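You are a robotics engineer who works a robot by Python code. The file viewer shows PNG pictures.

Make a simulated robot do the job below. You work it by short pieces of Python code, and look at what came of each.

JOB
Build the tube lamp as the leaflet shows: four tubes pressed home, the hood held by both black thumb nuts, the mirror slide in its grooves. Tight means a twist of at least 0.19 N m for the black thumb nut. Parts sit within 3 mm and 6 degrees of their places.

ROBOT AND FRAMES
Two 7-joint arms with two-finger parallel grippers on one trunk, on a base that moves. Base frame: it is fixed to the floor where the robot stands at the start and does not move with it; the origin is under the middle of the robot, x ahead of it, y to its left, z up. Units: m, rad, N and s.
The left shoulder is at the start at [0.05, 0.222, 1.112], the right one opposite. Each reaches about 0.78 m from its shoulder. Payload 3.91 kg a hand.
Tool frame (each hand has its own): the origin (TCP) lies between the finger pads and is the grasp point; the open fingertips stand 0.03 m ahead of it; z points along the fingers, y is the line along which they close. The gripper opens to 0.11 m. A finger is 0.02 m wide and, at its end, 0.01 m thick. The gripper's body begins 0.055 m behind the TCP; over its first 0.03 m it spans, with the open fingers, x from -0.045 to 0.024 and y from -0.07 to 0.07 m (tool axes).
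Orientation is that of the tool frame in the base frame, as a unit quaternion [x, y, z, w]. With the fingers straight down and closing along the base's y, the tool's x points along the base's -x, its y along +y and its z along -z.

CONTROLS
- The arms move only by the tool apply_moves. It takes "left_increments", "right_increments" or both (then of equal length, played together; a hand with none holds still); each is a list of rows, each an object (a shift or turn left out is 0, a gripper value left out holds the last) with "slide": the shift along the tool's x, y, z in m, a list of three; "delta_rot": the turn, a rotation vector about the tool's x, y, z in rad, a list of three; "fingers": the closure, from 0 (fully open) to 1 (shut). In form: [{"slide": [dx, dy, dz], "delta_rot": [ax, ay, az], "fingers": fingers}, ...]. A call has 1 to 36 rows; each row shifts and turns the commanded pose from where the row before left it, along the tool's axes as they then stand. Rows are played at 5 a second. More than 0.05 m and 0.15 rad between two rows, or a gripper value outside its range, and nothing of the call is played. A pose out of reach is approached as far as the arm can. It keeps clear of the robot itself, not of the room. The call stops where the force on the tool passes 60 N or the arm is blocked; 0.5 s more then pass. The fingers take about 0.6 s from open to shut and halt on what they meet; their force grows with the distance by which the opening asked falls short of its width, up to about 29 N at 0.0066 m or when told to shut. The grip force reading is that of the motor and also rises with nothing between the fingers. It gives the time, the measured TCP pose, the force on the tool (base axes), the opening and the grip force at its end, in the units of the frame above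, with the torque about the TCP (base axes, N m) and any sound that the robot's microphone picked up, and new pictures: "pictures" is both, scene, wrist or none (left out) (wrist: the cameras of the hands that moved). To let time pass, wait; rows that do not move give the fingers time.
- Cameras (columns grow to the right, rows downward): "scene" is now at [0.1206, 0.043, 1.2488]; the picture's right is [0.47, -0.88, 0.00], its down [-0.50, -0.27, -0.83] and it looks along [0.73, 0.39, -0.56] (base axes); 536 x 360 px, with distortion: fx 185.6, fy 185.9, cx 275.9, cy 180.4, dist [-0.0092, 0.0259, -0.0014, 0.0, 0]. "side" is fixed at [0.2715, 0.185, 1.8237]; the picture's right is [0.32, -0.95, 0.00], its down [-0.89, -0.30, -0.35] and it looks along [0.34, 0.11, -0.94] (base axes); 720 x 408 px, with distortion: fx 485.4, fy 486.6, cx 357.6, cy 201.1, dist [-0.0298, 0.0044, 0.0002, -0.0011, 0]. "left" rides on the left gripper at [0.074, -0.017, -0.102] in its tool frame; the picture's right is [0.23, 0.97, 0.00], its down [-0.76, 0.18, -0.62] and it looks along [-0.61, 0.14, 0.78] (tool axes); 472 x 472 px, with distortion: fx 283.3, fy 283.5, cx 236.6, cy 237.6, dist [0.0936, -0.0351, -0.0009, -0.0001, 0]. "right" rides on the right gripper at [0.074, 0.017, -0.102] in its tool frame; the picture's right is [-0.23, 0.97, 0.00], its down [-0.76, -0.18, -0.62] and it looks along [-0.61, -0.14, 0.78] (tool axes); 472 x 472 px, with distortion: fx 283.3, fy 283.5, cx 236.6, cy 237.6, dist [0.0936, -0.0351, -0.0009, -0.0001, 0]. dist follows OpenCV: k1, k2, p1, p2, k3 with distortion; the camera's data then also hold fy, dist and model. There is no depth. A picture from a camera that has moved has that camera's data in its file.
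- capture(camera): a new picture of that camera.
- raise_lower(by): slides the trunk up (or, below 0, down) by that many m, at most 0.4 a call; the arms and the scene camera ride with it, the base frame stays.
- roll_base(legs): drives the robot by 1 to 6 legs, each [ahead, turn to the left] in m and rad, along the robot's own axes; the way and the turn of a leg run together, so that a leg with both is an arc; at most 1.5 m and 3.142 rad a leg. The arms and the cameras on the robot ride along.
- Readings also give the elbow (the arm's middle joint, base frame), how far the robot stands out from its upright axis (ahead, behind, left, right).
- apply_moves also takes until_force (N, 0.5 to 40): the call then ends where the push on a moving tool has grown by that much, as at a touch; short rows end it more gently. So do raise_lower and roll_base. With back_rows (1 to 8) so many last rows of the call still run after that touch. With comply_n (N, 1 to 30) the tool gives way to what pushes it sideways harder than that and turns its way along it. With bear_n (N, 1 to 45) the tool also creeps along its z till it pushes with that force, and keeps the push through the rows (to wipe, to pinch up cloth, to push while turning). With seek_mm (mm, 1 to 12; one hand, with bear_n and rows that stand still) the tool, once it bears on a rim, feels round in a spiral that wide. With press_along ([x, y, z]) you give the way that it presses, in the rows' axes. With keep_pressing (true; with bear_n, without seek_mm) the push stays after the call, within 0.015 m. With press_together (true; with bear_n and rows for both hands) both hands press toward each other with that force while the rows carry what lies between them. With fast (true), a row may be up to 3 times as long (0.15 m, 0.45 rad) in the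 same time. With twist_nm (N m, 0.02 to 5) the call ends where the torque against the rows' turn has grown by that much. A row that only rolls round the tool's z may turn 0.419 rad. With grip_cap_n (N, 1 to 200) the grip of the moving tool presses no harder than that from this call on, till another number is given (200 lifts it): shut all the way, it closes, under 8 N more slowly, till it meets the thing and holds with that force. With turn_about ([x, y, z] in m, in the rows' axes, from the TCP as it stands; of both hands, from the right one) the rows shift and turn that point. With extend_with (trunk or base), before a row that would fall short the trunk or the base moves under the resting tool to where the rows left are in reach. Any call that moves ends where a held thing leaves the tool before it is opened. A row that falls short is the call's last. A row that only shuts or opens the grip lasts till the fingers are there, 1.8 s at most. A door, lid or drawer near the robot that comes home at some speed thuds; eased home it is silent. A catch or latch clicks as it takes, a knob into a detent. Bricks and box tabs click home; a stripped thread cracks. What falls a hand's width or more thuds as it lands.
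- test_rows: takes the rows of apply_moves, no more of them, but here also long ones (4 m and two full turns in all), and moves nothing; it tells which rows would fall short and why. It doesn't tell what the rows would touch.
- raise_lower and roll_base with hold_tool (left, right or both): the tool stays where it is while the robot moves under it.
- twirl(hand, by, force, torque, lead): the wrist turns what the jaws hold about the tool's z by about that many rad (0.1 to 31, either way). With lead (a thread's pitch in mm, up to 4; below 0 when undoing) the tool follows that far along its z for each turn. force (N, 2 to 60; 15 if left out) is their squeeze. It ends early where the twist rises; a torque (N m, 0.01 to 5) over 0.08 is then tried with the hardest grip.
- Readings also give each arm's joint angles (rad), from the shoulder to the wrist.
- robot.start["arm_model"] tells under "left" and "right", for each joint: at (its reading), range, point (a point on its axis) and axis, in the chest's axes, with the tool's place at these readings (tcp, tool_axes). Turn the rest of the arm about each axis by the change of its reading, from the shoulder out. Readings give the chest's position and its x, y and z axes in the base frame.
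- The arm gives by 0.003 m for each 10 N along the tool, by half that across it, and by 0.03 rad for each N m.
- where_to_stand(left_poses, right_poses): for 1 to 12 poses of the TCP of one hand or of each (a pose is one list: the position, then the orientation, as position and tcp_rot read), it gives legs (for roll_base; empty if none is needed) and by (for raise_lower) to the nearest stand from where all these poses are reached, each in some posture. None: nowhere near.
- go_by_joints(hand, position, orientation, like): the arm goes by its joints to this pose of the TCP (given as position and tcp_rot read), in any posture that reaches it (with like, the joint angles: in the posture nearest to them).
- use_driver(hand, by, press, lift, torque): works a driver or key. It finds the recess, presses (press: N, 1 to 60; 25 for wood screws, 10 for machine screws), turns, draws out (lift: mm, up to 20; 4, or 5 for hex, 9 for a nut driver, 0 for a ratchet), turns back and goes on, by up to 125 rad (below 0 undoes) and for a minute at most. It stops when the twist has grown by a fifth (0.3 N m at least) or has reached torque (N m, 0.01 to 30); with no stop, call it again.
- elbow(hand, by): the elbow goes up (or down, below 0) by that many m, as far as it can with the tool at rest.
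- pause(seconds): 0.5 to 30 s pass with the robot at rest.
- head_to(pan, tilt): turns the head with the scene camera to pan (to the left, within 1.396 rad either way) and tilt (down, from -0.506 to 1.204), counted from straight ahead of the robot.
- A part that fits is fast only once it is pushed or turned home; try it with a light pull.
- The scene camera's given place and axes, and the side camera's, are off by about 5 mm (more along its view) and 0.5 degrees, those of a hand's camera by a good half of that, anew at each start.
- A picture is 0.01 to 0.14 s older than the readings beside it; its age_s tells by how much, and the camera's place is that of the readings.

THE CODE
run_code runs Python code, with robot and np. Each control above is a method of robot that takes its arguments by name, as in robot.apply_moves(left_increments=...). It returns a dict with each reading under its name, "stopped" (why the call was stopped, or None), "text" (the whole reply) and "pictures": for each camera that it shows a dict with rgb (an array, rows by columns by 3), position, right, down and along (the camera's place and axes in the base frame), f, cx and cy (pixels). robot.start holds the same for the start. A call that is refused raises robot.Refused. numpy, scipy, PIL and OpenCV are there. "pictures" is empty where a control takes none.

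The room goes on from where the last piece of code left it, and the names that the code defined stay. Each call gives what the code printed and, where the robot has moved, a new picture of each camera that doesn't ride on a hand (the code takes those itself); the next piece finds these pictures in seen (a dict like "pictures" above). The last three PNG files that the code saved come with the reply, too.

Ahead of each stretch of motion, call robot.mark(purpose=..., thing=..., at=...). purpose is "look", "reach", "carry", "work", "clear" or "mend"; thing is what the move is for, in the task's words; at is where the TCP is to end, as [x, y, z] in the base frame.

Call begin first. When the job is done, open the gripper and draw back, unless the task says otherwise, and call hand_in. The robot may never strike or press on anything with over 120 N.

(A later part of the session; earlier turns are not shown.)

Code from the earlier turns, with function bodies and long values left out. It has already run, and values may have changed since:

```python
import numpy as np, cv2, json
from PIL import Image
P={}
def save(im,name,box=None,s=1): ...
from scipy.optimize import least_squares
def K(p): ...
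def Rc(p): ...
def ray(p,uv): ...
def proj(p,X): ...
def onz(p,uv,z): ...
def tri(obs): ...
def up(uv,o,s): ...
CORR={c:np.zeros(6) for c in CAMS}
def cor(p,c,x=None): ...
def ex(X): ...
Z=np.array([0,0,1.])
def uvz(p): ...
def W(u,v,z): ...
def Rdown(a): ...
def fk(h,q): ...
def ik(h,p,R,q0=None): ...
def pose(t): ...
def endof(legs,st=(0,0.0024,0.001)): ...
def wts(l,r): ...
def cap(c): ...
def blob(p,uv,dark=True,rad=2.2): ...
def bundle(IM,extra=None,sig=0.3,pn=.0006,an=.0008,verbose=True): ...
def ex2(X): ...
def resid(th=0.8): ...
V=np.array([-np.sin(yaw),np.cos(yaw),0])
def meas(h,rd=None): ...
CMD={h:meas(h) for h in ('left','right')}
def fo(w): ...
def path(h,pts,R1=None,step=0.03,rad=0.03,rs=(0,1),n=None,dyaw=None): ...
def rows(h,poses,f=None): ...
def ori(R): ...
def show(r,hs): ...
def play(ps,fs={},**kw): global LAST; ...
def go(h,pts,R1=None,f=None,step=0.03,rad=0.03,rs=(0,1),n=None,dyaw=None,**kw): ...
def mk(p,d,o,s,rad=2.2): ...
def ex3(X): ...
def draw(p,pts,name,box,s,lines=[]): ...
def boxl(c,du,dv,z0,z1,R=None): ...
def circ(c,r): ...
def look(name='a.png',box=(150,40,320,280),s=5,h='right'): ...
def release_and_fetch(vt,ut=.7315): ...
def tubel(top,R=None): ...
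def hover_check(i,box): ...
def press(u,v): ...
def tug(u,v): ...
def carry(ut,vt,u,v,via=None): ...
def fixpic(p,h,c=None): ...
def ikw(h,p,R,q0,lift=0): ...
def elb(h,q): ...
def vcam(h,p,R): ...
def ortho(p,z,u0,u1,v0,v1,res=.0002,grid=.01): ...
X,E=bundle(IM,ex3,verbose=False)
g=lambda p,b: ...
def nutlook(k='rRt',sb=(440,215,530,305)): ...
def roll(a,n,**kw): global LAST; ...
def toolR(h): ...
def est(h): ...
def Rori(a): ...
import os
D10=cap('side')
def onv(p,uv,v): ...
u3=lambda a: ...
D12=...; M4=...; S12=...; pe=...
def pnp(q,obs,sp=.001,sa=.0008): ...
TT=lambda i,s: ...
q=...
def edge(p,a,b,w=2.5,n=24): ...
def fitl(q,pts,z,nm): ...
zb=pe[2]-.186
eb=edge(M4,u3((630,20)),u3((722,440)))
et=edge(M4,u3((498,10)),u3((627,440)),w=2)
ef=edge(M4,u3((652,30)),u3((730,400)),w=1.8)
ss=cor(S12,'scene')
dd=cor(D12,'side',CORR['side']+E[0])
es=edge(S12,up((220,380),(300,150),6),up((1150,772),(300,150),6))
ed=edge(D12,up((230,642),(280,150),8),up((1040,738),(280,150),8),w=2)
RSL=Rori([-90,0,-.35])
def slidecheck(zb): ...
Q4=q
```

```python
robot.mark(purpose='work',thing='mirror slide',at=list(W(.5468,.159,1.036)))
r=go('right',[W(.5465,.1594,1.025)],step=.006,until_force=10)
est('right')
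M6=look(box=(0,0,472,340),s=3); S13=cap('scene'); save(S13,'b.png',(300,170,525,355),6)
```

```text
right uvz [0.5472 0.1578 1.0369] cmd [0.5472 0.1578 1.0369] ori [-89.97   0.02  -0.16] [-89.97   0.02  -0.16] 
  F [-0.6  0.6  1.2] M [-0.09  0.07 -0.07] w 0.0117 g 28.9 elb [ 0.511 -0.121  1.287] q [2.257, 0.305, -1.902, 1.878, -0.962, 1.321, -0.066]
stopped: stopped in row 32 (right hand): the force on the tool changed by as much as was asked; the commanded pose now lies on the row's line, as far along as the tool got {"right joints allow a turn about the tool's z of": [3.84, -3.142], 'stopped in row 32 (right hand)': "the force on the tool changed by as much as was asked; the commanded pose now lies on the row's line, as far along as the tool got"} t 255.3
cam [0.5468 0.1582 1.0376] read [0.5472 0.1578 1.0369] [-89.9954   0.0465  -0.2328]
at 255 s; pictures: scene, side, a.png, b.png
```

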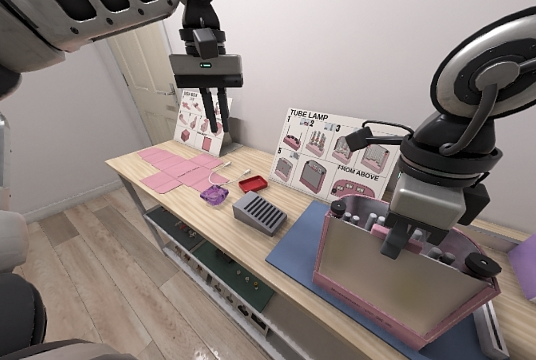

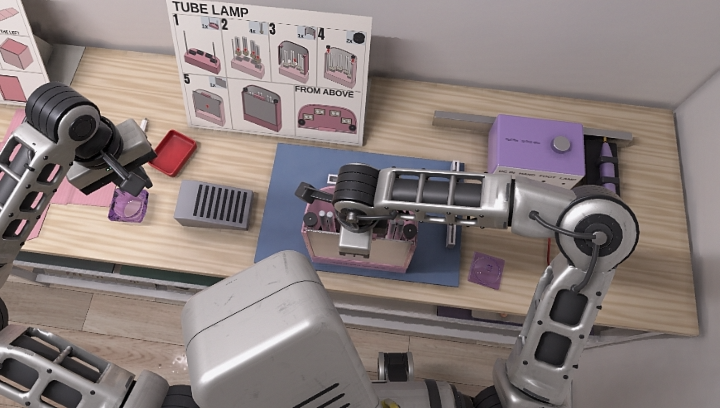

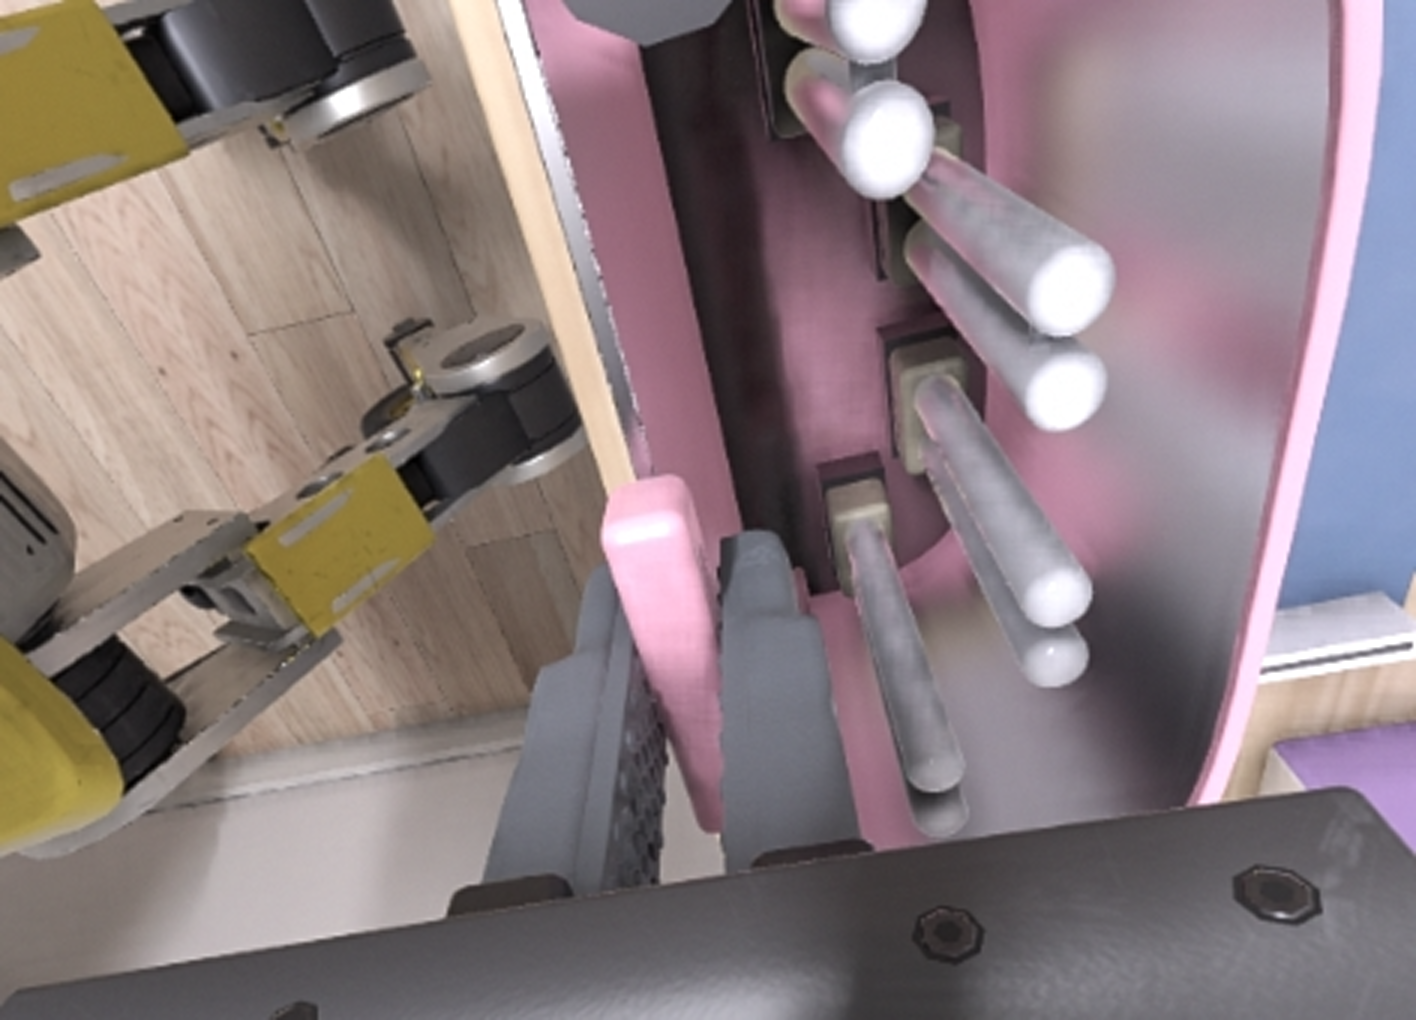

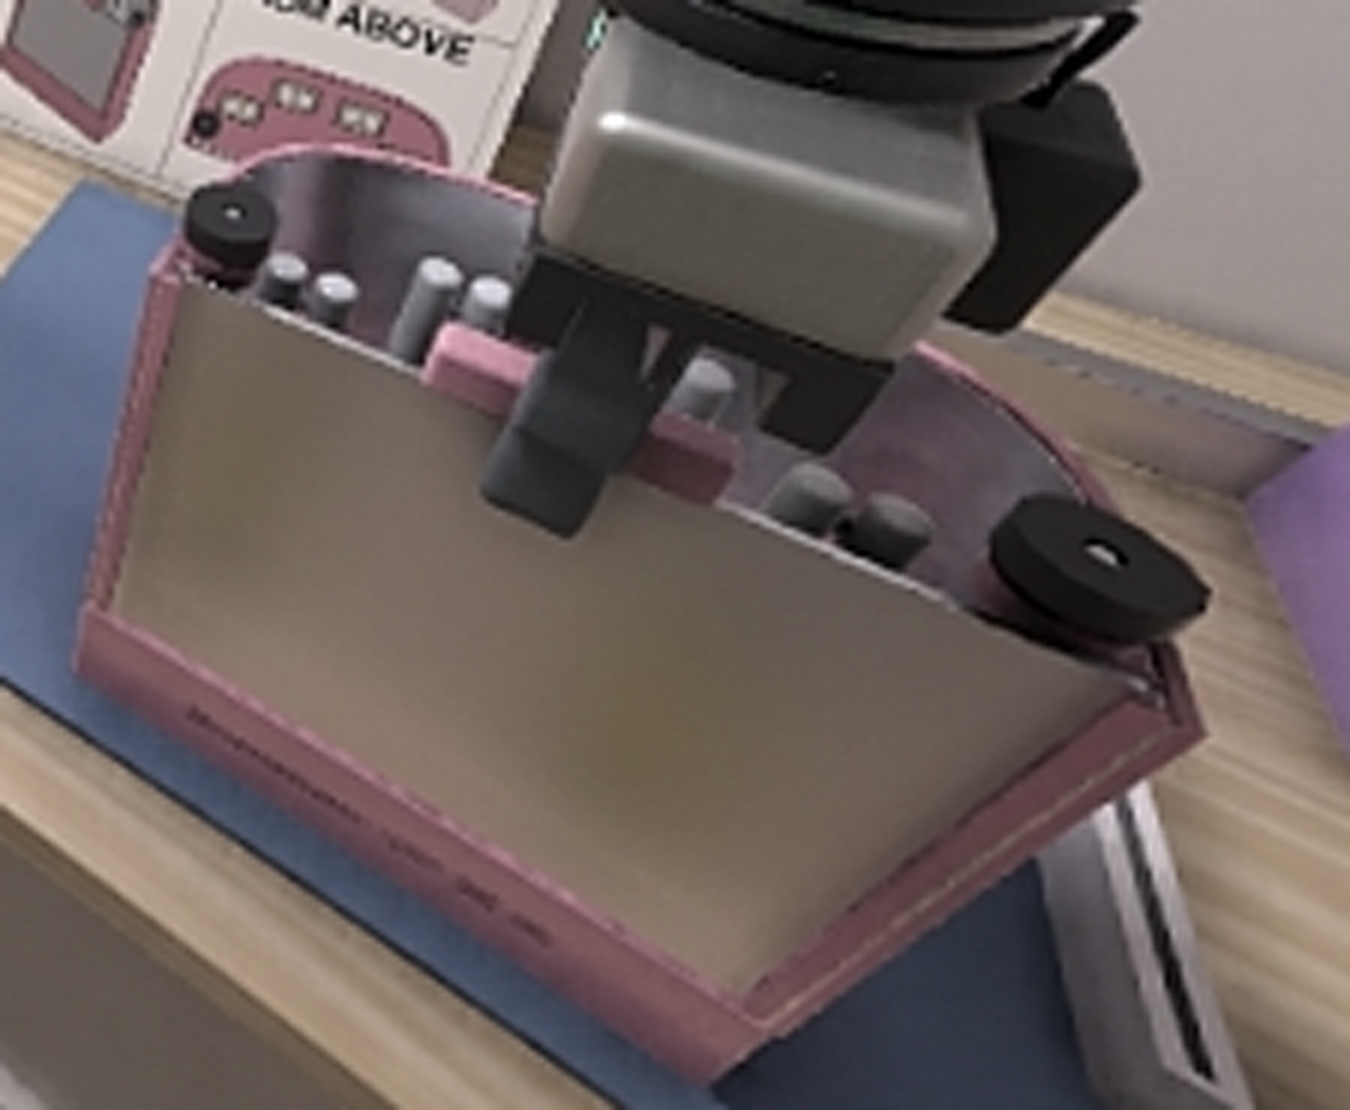

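```python
CMD['right']=(W(.5468,.158,1.037),RSL)
PE=W(.51,-.03,1.15)
robot.mark(purpose='clear',thing='mirror slide',at=list(PE))
play({'right':[CMD['right']]},{'right':[fo(.032)]})
ps=path('right',[W(.5468,.158,1.12),PE],step=.03); n=len(ps)
r=play({'right':ps,'left':[CMD['left']]*n},{'right':[fo(.032)*min(1,(n-1-i)/(n-6)) for i in range(n)],'left':0.})
S14=cap('scene'); D14=cap('side')
save(S14,'a.png',(290,170,525,360),6)
Image.fromarray(ortho(cor(D14,'side',CORR['side']+E[0]),1.0228,.53,.65,.04,.275,res=.00018,grid=.01)).save('b.png')
save(np.vstack([P['side']['rgb'][:340],D14['rgb'][:340]]),'c.png',None,1.8)
```

```text
right uvz [0.5473 0.1578 1.0368] cmd [0.5468 0.158  1.037 ] ori [-89.97   0.02  -0.16] [-90.     0.    -0.35] 
  F [-1.5  0.1 -0.2] M [-0.01  0.    0.01] w 0.0314 g 0.1 elb [ 0.512 -0.121  1.287] q [2.257, 0.305, -1.902, 1.878, -0.962, 1.321, -0.066]
stopped: None {'left_mean force': [-0.15, 0.04, -0.46], 'right_mean force': [-0.39, 0.59, 0.26], "right joints allow a turn about the tool's z of": [3.84, -3.142]} t 255.9
right uvz [ 0.5108 -0.0303  1.1494] cmd [ 0.51 -0.03  1.15] ori [-89.9    0.25  -0.06] [-90.     0.    -0.35] 
  F [-1.   0.1 -0.2] M [ 0.02 -0.02 -0.01] w 0.1102 g 0.1 elb [ 0.417 -0.293  1.261] q [2.529, 0.941, -1.801, 2.077, -0.813, 1.791, -0.293]
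left uvz [0.5606 0.5103 1.1397] cmd [0.56 0.51 1.14] ori [40.19  0.08 -0.14] [40.  0. -0.] 
  F [-0.4  0.3  0.3] M [0.   0.01 0.  ] w 0.1098 g 0.1 elb [0.309 0.621 1.231] q [2.396, 1.025, -1.943, 1.635, 2.012, -1.89, 1.182]
stopped: None {"left joints allow a turn about the tool's z of": [4.189, -1.92], "right joints allow a turn about the tool's z of": [3.491, -2.793]} t 258.8
at 259 s; pictures: scene, side, a.png, b.png, c.png
```

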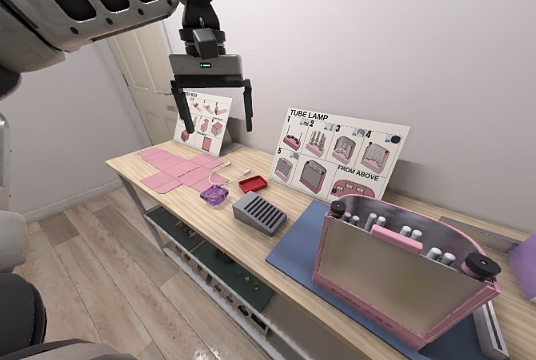

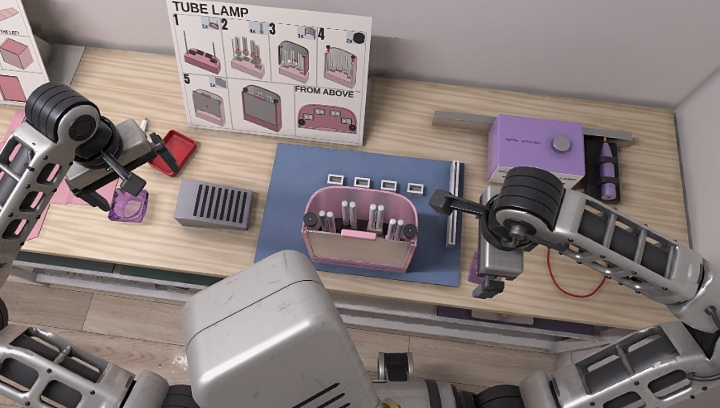

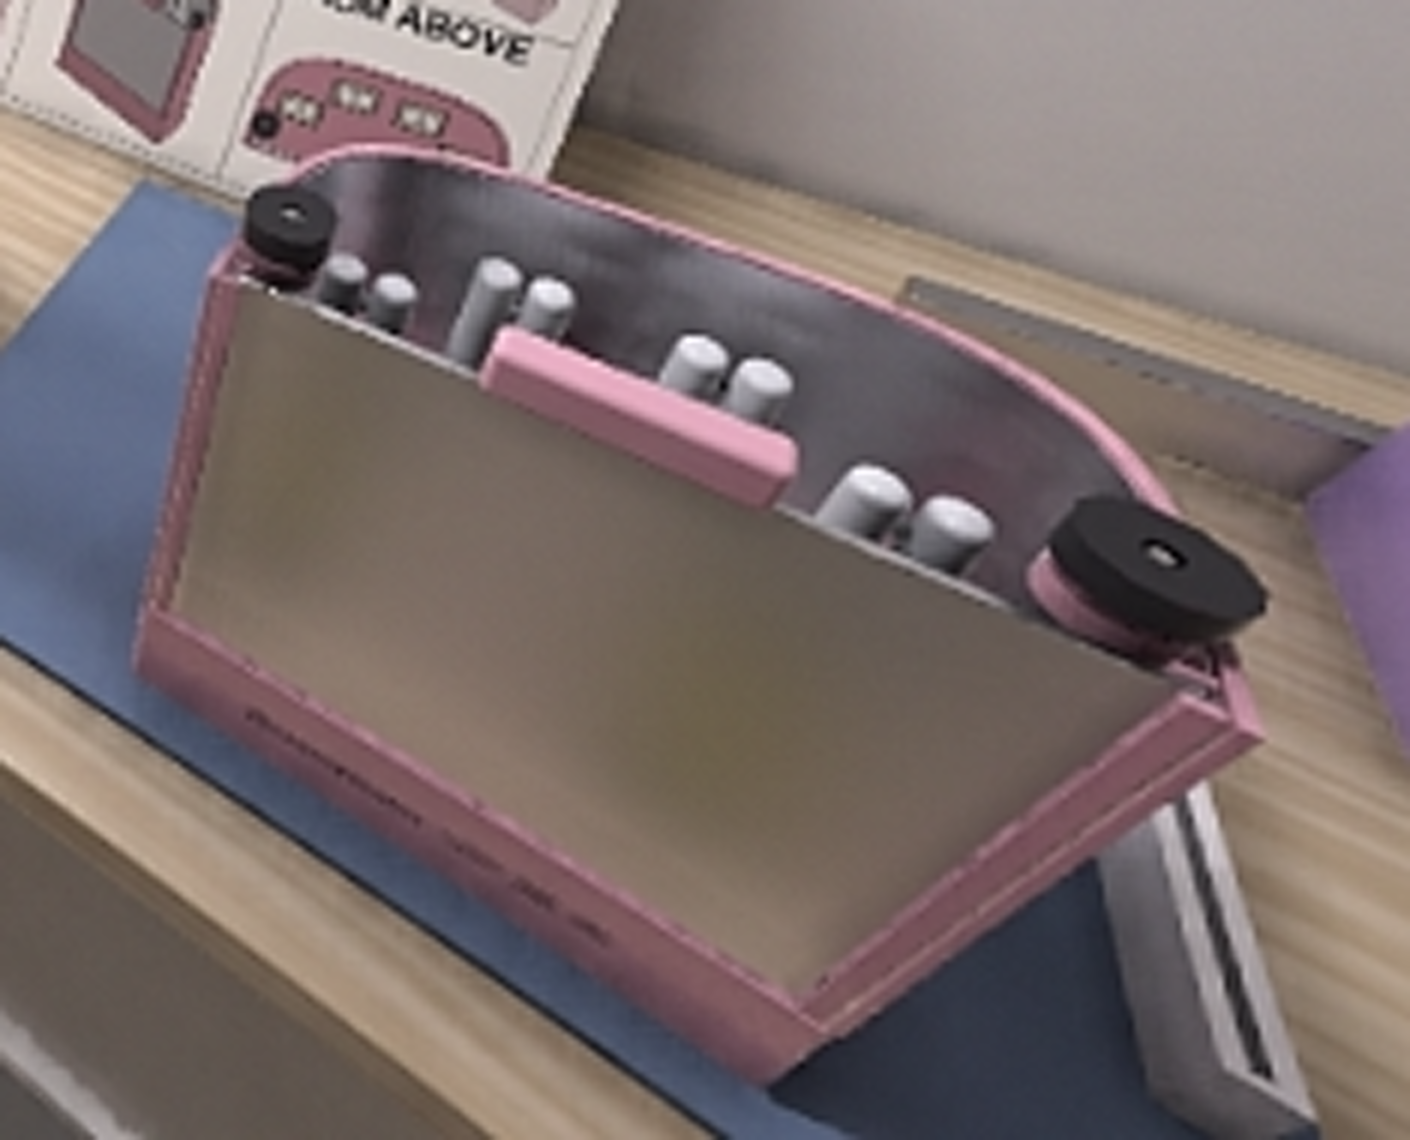

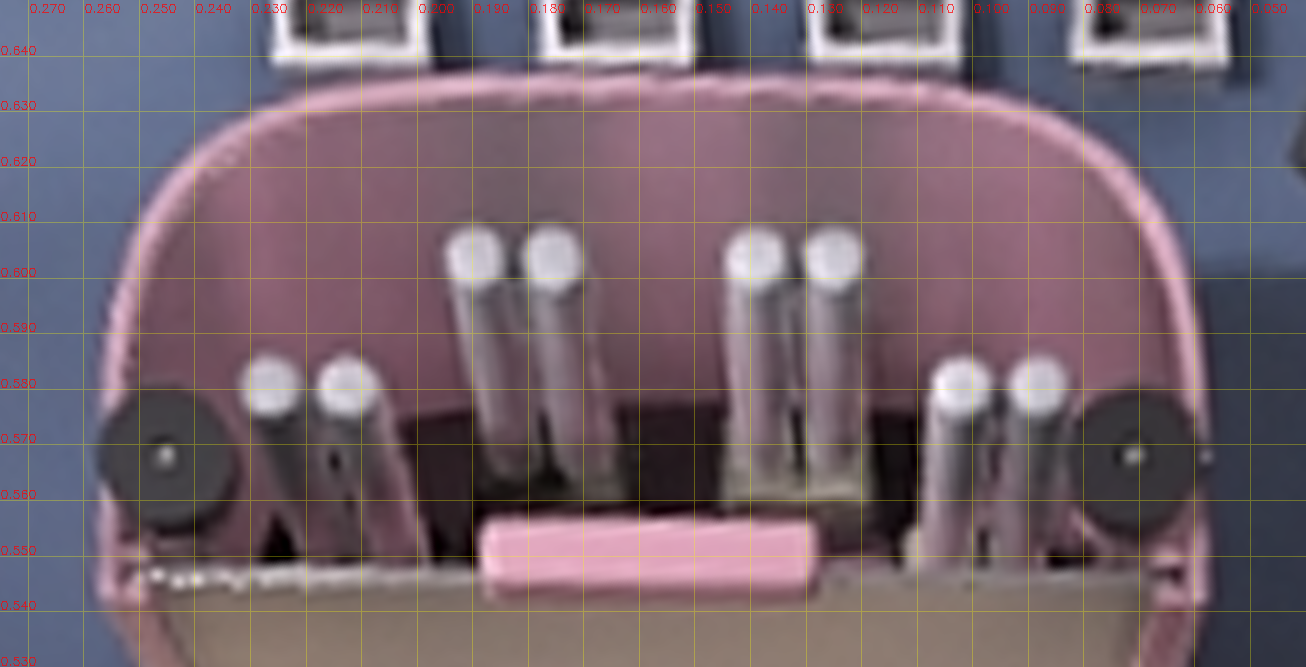

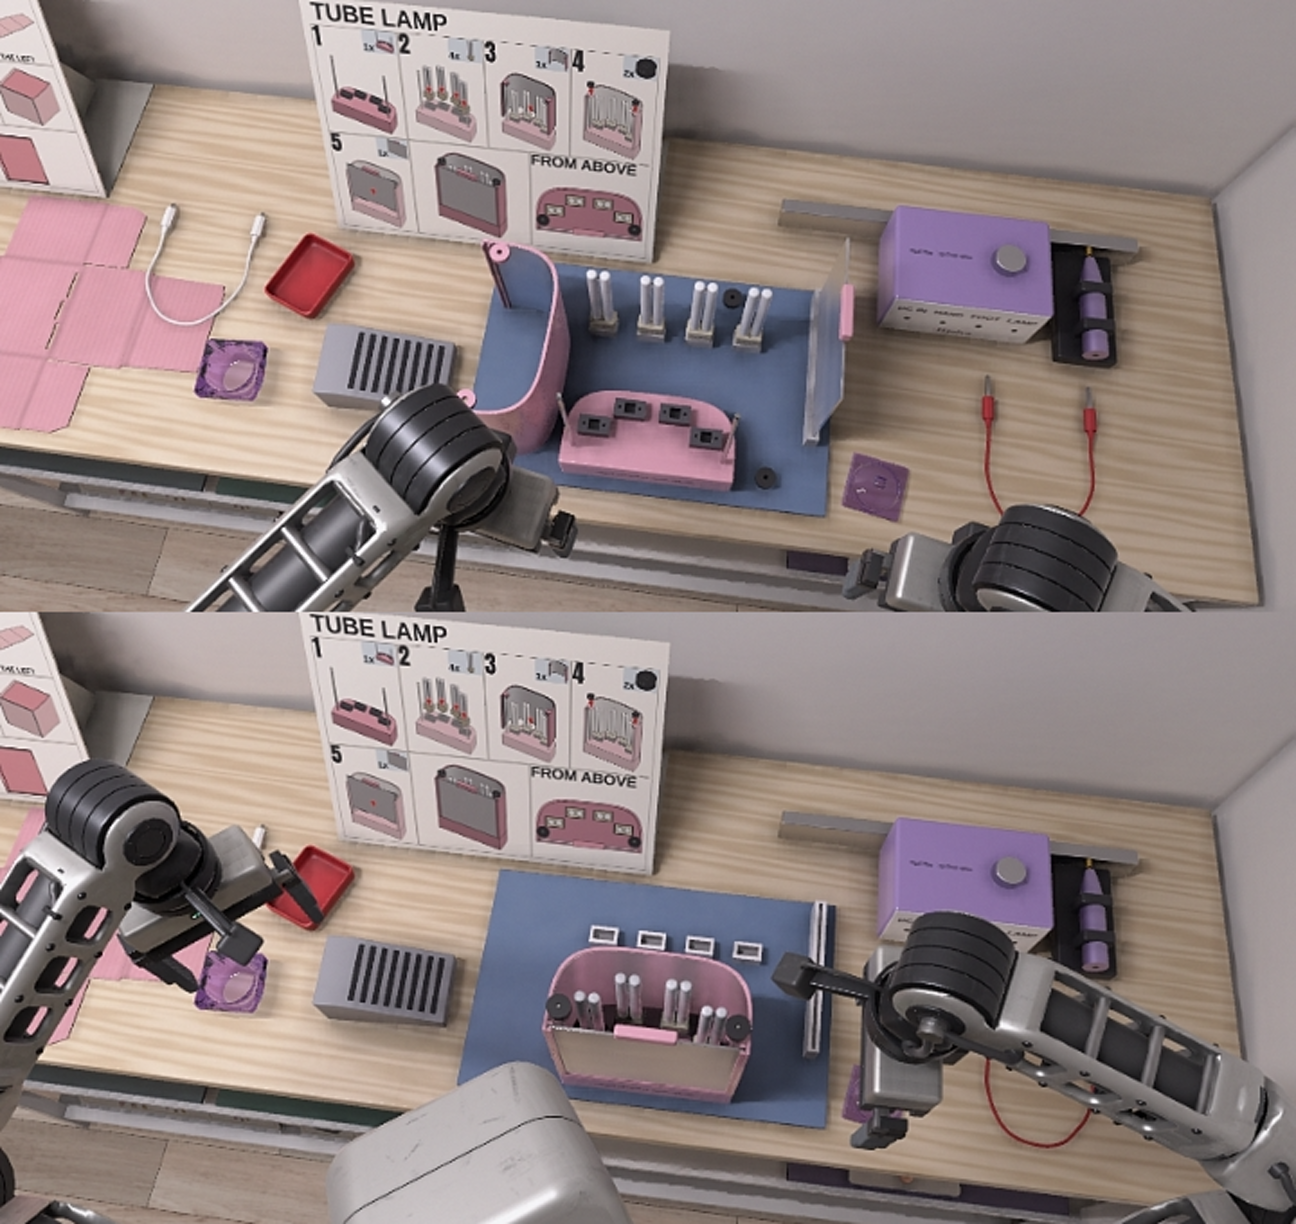

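Request:
hand_in()

```text
Handed in.
```

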